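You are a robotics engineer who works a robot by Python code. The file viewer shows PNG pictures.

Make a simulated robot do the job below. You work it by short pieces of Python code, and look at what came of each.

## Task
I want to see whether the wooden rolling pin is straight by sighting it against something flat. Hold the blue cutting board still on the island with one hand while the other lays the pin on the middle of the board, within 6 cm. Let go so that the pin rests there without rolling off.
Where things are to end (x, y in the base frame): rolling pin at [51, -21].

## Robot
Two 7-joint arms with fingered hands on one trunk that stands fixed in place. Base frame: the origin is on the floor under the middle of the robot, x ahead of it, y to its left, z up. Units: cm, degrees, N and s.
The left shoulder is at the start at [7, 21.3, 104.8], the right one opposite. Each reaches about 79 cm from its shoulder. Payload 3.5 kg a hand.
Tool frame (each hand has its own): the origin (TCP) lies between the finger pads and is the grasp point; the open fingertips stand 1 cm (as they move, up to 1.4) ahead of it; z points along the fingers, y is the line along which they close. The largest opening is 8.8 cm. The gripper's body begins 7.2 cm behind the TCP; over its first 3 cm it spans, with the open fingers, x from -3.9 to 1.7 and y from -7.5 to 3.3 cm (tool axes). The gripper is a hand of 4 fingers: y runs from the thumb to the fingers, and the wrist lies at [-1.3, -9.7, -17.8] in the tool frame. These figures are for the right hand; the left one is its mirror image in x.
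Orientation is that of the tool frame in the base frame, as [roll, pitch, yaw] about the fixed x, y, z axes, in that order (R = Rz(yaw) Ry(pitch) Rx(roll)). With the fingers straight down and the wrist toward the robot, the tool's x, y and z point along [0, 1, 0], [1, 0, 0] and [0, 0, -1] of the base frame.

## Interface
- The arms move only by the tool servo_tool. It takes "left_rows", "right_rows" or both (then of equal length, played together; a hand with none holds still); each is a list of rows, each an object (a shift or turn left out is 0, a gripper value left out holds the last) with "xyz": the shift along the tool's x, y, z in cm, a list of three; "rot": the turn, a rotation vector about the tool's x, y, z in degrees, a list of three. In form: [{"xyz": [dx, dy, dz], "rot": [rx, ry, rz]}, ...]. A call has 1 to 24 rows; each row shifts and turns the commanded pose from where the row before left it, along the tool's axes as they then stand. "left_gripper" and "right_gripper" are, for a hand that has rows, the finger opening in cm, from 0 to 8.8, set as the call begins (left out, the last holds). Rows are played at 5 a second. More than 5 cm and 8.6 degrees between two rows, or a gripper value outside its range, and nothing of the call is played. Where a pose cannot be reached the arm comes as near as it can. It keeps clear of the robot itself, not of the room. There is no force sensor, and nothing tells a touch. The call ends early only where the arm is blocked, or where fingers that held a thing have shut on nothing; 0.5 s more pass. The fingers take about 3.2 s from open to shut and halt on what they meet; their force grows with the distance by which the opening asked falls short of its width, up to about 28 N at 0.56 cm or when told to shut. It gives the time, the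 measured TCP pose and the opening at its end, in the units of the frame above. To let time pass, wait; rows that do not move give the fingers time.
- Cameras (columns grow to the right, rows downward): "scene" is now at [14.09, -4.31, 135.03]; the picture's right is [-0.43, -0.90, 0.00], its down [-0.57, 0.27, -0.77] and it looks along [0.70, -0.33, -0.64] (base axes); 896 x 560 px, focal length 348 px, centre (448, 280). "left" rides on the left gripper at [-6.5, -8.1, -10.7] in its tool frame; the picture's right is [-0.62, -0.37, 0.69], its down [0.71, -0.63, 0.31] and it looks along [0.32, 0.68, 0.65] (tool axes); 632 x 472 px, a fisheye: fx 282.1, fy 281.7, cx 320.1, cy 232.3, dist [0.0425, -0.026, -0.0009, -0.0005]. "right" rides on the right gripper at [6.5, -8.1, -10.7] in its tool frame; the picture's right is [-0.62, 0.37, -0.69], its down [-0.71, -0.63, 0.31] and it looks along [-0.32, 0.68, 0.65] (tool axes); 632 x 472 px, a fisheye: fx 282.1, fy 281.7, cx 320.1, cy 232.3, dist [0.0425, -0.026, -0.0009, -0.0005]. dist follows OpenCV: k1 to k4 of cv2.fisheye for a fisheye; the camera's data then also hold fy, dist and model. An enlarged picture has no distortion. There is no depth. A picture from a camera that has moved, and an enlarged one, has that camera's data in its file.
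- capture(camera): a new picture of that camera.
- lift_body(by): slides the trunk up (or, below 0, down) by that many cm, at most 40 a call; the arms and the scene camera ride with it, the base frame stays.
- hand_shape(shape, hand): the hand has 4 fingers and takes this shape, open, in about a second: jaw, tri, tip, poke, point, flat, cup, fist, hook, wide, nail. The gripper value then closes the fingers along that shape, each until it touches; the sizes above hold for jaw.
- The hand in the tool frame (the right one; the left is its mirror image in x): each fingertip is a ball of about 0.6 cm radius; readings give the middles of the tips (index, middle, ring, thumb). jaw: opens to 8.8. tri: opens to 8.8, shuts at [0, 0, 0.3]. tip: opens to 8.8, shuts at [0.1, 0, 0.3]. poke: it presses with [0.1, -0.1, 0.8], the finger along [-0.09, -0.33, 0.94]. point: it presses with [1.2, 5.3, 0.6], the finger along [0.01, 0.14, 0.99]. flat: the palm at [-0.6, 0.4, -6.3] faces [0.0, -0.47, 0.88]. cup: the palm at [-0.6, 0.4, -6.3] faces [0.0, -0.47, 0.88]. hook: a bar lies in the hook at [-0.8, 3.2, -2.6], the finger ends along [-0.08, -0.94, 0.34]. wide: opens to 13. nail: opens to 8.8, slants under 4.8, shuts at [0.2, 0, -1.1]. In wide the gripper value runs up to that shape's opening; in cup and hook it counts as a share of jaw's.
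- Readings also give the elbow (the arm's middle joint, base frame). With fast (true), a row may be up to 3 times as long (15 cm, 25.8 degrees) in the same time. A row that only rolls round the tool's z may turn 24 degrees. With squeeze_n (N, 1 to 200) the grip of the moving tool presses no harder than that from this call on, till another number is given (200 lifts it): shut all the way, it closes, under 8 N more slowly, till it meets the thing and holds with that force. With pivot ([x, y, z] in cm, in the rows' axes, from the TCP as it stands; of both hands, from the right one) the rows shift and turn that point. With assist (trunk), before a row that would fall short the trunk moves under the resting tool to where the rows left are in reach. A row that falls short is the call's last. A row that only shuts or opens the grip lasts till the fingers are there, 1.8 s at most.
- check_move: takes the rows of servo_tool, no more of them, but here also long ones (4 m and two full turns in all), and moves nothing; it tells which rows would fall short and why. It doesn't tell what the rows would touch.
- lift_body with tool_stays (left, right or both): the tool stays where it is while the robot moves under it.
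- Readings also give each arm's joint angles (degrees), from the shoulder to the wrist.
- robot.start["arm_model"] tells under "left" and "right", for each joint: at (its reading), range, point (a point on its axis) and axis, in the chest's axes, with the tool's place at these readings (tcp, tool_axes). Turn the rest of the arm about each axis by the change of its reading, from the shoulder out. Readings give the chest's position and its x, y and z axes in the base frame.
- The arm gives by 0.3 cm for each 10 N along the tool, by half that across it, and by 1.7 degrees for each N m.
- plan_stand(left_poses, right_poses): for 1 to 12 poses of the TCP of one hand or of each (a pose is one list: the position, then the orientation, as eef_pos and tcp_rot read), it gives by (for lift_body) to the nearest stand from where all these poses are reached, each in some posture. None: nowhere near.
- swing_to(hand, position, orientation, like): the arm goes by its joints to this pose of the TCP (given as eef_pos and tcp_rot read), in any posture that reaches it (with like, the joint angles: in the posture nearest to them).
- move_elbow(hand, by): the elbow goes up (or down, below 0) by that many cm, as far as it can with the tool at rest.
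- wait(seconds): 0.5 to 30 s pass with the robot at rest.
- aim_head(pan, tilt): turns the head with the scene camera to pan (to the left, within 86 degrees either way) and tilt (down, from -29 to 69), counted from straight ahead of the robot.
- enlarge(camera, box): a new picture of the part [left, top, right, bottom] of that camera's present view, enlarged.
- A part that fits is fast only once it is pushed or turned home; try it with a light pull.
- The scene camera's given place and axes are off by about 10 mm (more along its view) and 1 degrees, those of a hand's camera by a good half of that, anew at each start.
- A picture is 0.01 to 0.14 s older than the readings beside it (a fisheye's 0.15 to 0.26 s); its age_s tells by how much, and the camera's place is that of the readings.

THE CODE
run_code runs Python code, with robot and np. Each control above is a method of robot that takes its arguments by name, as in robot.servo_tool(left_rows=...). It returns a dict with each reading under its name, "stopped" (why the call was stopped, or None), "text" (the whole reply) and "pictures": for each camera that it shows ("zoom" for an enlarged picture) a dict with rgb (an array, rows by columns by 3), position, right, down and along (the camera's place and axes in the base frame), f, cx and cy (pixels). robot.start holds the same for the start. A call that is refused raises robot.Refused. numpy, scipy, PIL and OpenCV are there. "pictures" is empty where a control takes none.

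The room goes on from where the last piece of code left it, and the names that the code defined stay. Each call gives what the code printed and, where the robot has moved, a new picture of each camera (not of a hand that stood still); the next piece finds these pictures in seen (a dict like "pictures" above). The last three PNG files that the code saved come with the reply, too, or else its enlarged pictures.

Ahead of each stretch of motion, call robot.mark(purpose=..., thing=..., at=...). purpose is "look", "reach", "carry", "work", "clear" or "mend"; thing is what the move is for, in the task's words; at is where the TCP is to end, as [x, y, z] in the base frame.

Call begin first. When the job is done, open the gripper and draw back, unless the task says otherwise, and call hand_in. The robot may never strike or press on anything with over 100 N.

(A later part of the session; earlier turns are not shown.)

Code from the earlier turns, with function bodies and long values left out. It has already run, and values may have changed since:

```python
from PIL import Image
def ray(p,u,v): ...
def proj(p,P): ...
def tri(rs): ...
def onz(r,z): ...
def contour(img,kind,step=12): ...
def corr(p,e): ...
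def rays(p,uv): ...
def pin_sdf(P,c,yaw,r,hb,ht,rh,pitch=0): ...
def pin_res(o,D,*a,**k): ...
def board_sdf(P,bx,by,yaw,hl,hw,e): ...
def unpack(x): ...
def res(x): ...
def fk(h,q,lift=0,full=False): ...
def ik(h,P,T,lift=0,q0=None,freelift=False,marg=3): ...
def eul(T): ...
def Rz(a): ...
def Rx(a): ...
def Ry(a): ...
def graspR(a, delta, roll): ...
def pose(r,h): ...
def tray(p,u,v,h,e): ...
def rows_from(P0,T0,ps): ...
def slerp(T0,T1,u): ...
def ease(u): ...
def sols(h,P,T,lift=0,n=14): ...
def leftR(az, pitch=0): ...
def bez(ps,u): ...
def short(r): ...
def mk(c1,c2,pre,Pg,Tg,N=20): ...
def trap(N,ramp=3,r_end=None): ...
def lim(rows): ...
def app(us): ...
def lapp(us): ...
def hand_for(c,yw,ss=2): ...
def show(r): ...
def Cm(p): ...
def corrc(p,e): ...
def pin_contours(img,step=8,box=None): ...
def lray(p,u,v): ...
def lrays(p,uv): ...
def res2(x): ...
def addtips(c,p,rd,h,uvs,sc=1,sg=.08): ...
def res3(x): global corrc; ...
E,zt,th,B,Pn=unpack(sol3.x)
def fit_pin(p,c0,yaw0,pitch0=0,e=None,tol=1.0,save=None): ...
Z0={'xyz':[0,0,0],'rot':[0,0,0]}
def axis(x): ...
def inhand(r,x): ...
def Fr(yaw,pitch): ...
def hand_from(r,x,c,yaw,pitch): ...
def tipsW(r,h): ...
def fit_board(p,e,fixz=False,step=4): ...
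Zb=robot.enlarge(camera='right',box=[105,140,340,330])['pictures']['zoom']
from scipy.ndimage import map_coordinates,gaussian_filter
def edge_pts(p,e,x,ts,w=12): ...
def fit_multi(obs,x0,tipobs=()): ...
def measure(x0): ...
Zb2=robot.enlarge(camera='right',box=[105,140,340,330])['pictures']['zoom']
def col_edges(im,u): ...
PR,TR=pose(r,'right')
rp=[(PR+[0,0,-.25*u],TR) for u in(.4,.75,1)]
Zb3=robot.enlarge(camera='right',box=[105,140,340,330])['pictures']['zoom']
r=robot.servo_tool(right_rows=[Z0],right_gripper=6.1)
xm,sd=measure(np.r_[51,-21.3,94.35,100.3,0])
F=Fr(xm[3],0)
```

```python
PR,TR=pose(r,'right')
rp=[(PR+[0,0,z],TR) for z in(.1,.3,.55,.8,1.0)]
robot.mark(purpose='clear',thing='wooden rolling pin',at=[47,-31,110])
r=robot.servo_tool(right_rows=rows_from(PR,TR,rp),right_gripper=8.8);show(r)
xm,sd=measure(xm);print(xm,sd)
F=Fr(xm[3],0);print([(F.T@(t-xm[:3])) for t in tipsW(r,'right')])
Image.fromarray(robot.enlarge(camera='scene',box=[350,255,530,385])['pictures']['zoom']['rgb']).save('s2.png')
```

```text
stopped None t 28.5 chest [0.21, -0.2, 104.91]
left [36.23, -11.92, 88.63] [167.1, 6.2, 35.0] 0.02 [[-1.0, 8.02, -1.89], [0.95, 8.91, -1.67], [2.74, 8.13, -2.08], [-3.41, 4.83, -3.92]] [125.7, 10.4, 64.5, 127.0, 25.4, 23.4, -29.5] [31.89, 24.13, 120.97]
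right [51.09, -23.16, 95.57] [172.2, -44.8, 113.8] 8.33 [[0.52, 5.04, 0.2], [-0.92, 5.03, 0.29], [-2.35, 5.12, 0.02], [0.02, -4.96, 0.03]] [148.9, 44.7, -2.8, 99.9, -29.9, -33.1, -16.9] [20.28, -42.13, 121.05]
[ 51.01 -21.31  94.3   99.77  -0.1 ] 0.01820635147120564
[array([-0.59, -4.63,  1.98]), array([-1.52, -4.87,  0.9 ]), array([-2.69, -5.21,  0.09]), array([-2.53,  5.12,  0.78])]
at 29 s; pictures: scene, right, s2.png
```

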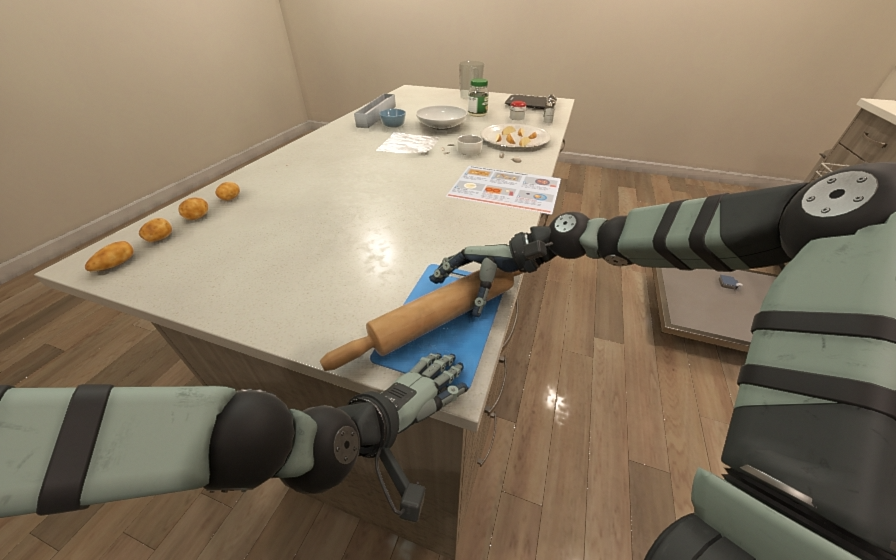

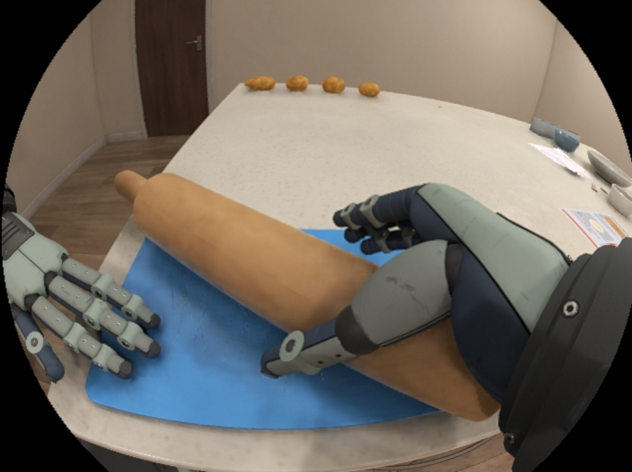

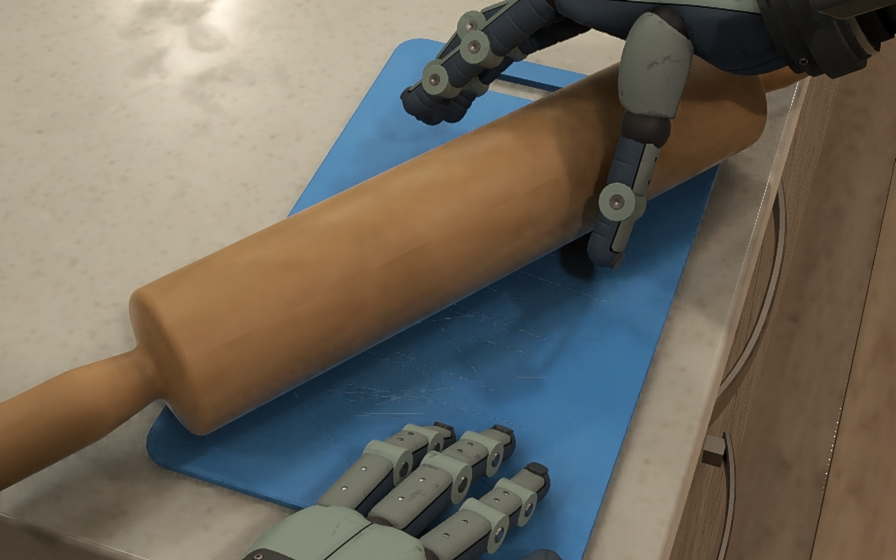

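```python
PR,TR=pose(r,'right');PL,TL=pose(r,'left')
PRe=np.array([49,-31,110.]);PLe=PL+[-2,9,14]
rp=[(bez([PR,PR+[0,0,8],PR+[0,-3,12],PRe],u),TR) for u in list(trap(11,3,3))+[1]*9]
lp=[(PL,TL)]*7+[(PL+[0,0,z],TL) for z in(.25,.55,1.0)]+[(bez([PL+[0,0,1],PL+[0,0,7],PLe],u),TL) for u in trap(10,2,2)]
RR_=rows_from(PR,TR,rp);LR_=rows_from(PL,TL,lp)
c=short(robot.check_move(right_rows=RR_,left_rows=LR_));print(lim(RR_),lim(LR_),c)
if c.startswith('every'):
    robot.mark(purpose='clear',thing='wooden rolling pin and blue cutting board',at=[float(v) for v in PRe])
    r=robot.servo_tool(right_rows=RR_,left_rows=LR_);show(r)
    A1=robot.enlarge(camera='scene',box=[310,245,560,400])['pictures']['zoom']
```

```text
(np.float64(2.37), np.float64(0.0)) (np.float64(2.53), np.float64(0.0)) every row is in reach
stopped None t 32.9 chest [0.17, -0.14, 104.89]
left [34.32, -3.03, 102.58] [168.0, 6.3, 35.1] 0.02 [[-1.0, 8.02, -1.89], [0.88, 8.72, -1.31], [2.84, 8.23, -2.0], [-3.41, 4.83, -3.92]] [147.0, 35.2, 72.6, 134.4, 32.7, -5.8, -24.9] [21.66, 36.07, 126.08]
right [49.03, -31.07, 110.04] [172.2, -44.8, 113.8] 8.33 [[0.52, 5.04, 0.2], [-0.92, 5.03, 0.29], [-2.35, 5.12, 0.02], [0.02, -4.96, 0.03]] [167.1, 48.8, -4.7, 84.8, -27.9, -59.2, -3.5] [13.85, -43.58, 122.91]
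at 33 s; pictures: scene, right, left, 138_zoom.png
```

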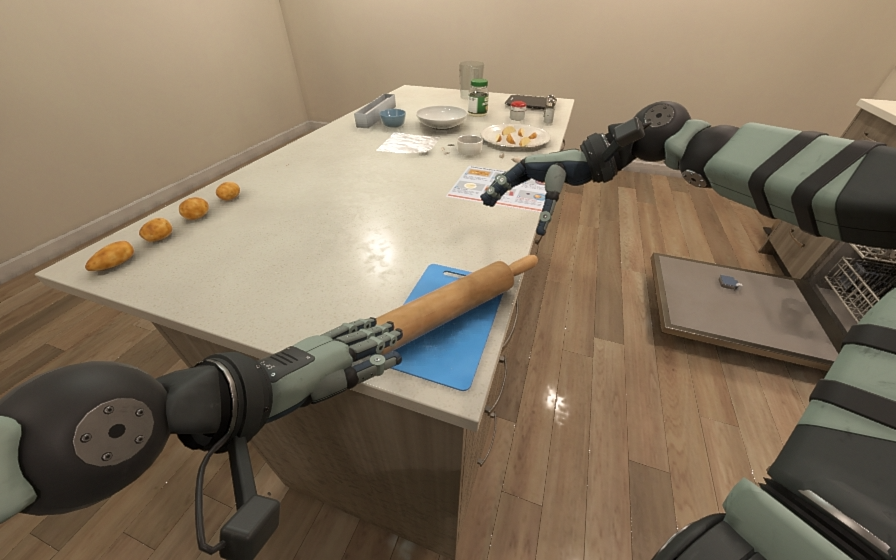

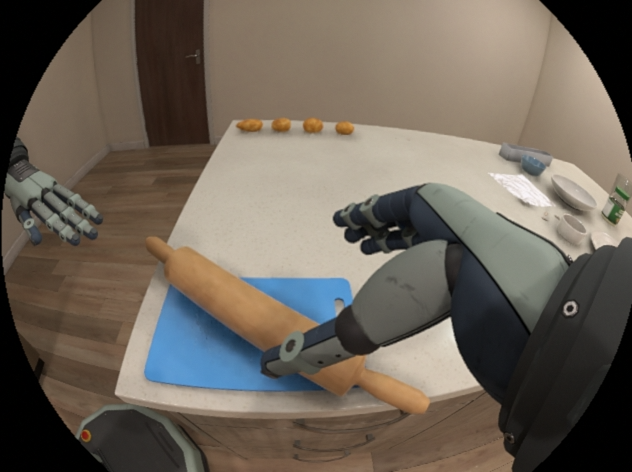

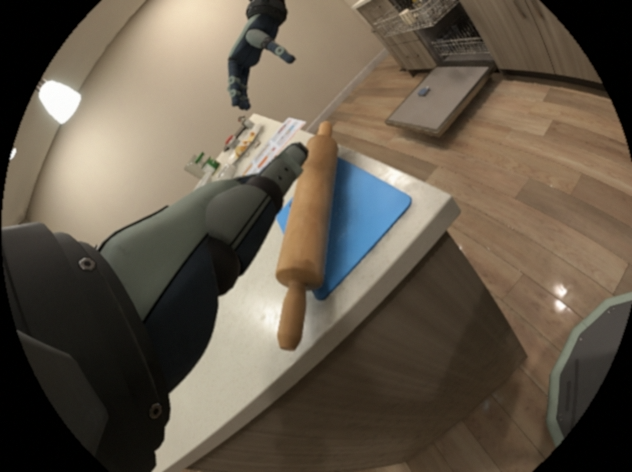

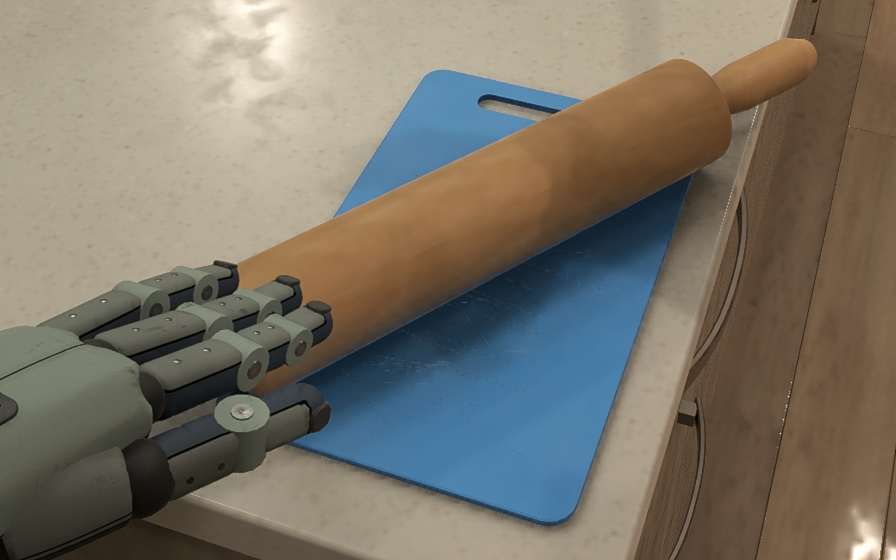

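```python
def meas2():
    a=robot.enlarge(camera='scene',box=[310,245,560,400])['pictures']['zoom']
    b=robot.enlarge(camera='right',box=[135,225,440,425])['pictures']['zoom']
    c=robot.enlarge(camera='left',box=[230,110,420,355])['pictures']['zoom']
    return fit_multi([(a,E['s'],np.arange(-12,7,1)),(b,E['r'],np.arange(-2,12.1,1)),(c,E['l'],np.arange(-12,12.1,1))],xm),fit_board(a,E['s'],fixz=True,step=8)
print(meas2())
r=robot.wait(seconds=3)
print(meas2())
pr2=robot.capture(camera='right')['pictures']['right'];q=corrc(pr2,E['r'])
e1=onz(ray(q,148,239),94.35);e2=onz(ray(q,428,407),94.35);print(e1,e2,(e1+e2)/2)
```

```text
((array([ 51.27, -21.31,  94.22,  99.12,   0.07]), np.float64(0.06189053953518725)), (array([ 50.94, -21.42, -45.15,  91.67]), 109, 0.03358809055193287))
((array([ 51.2 , -21.28,  94.25,  98.2 ,  -1.21]), np.float64(0.04545517783563219)), (array([ 50.94, -21.41, -45.14,  91.67]), 109, 0.031979367185628486))
[47.82  0.44 94.35] [ 54.76 -41.96  94.35] [ 51.29 -20.76  94.35]
at 36 s; pictures: scene
```

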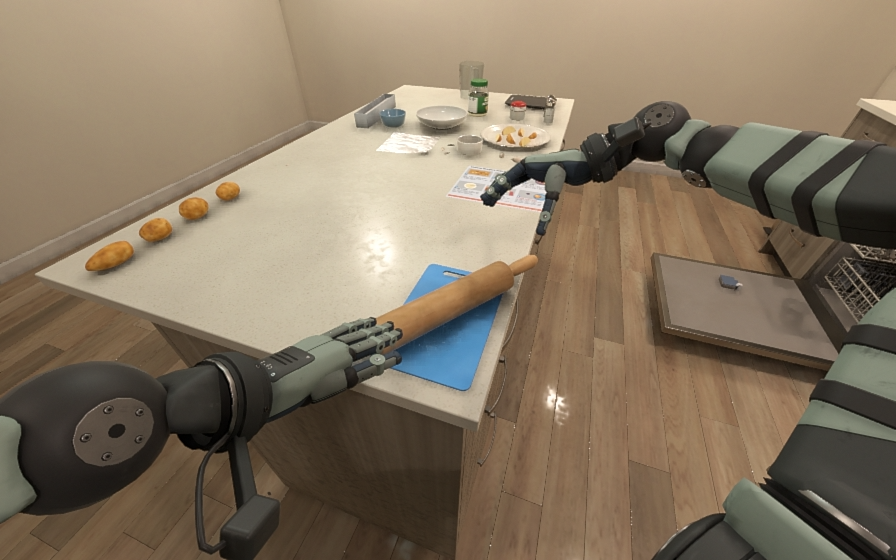

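```python
A2=robot.enlarge(camera='scene',box=[310,245,560,400])['pictures']['zoom']
for u in(400,500,600,780):
    out=[]
    for im in(A1['rgb'],A2['rgb']):
        g=gaussian_filter(im.astype(float),(1,1,0));gr=np.gradient((g[...,0]-g[...,2])[:,u])
        i=int(gr[:250].argmax());out.append((i,i+int(gr[i:i+170].argmin())))
    print(u,out)
```

```text
400 [(186, 325), (186, 325)]
500 [(139, 272), (139, 272)]
600 [(92, 219), (92, 219)]
780 [(39, 91), (39, 87)]
at 36 s; pictures: 149_zoom.png
```

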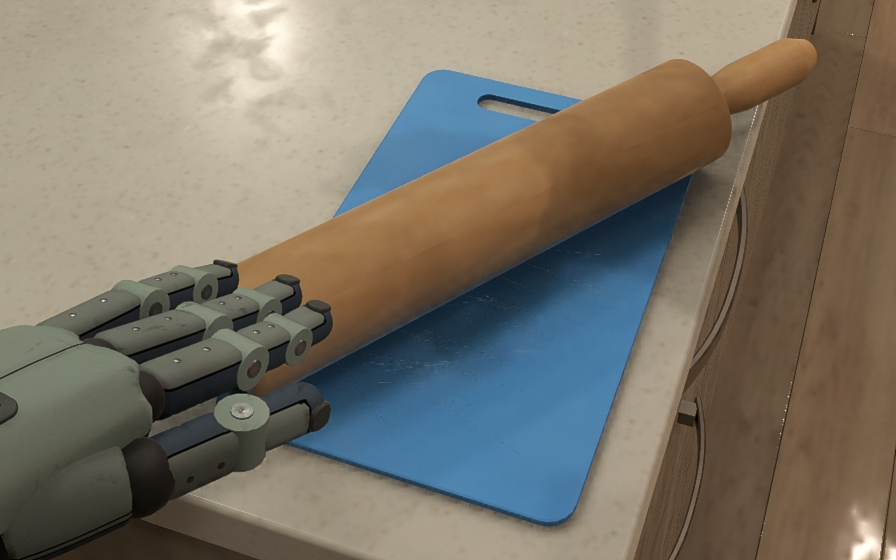

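Request:
hand_in()

```text
Handed in.
```

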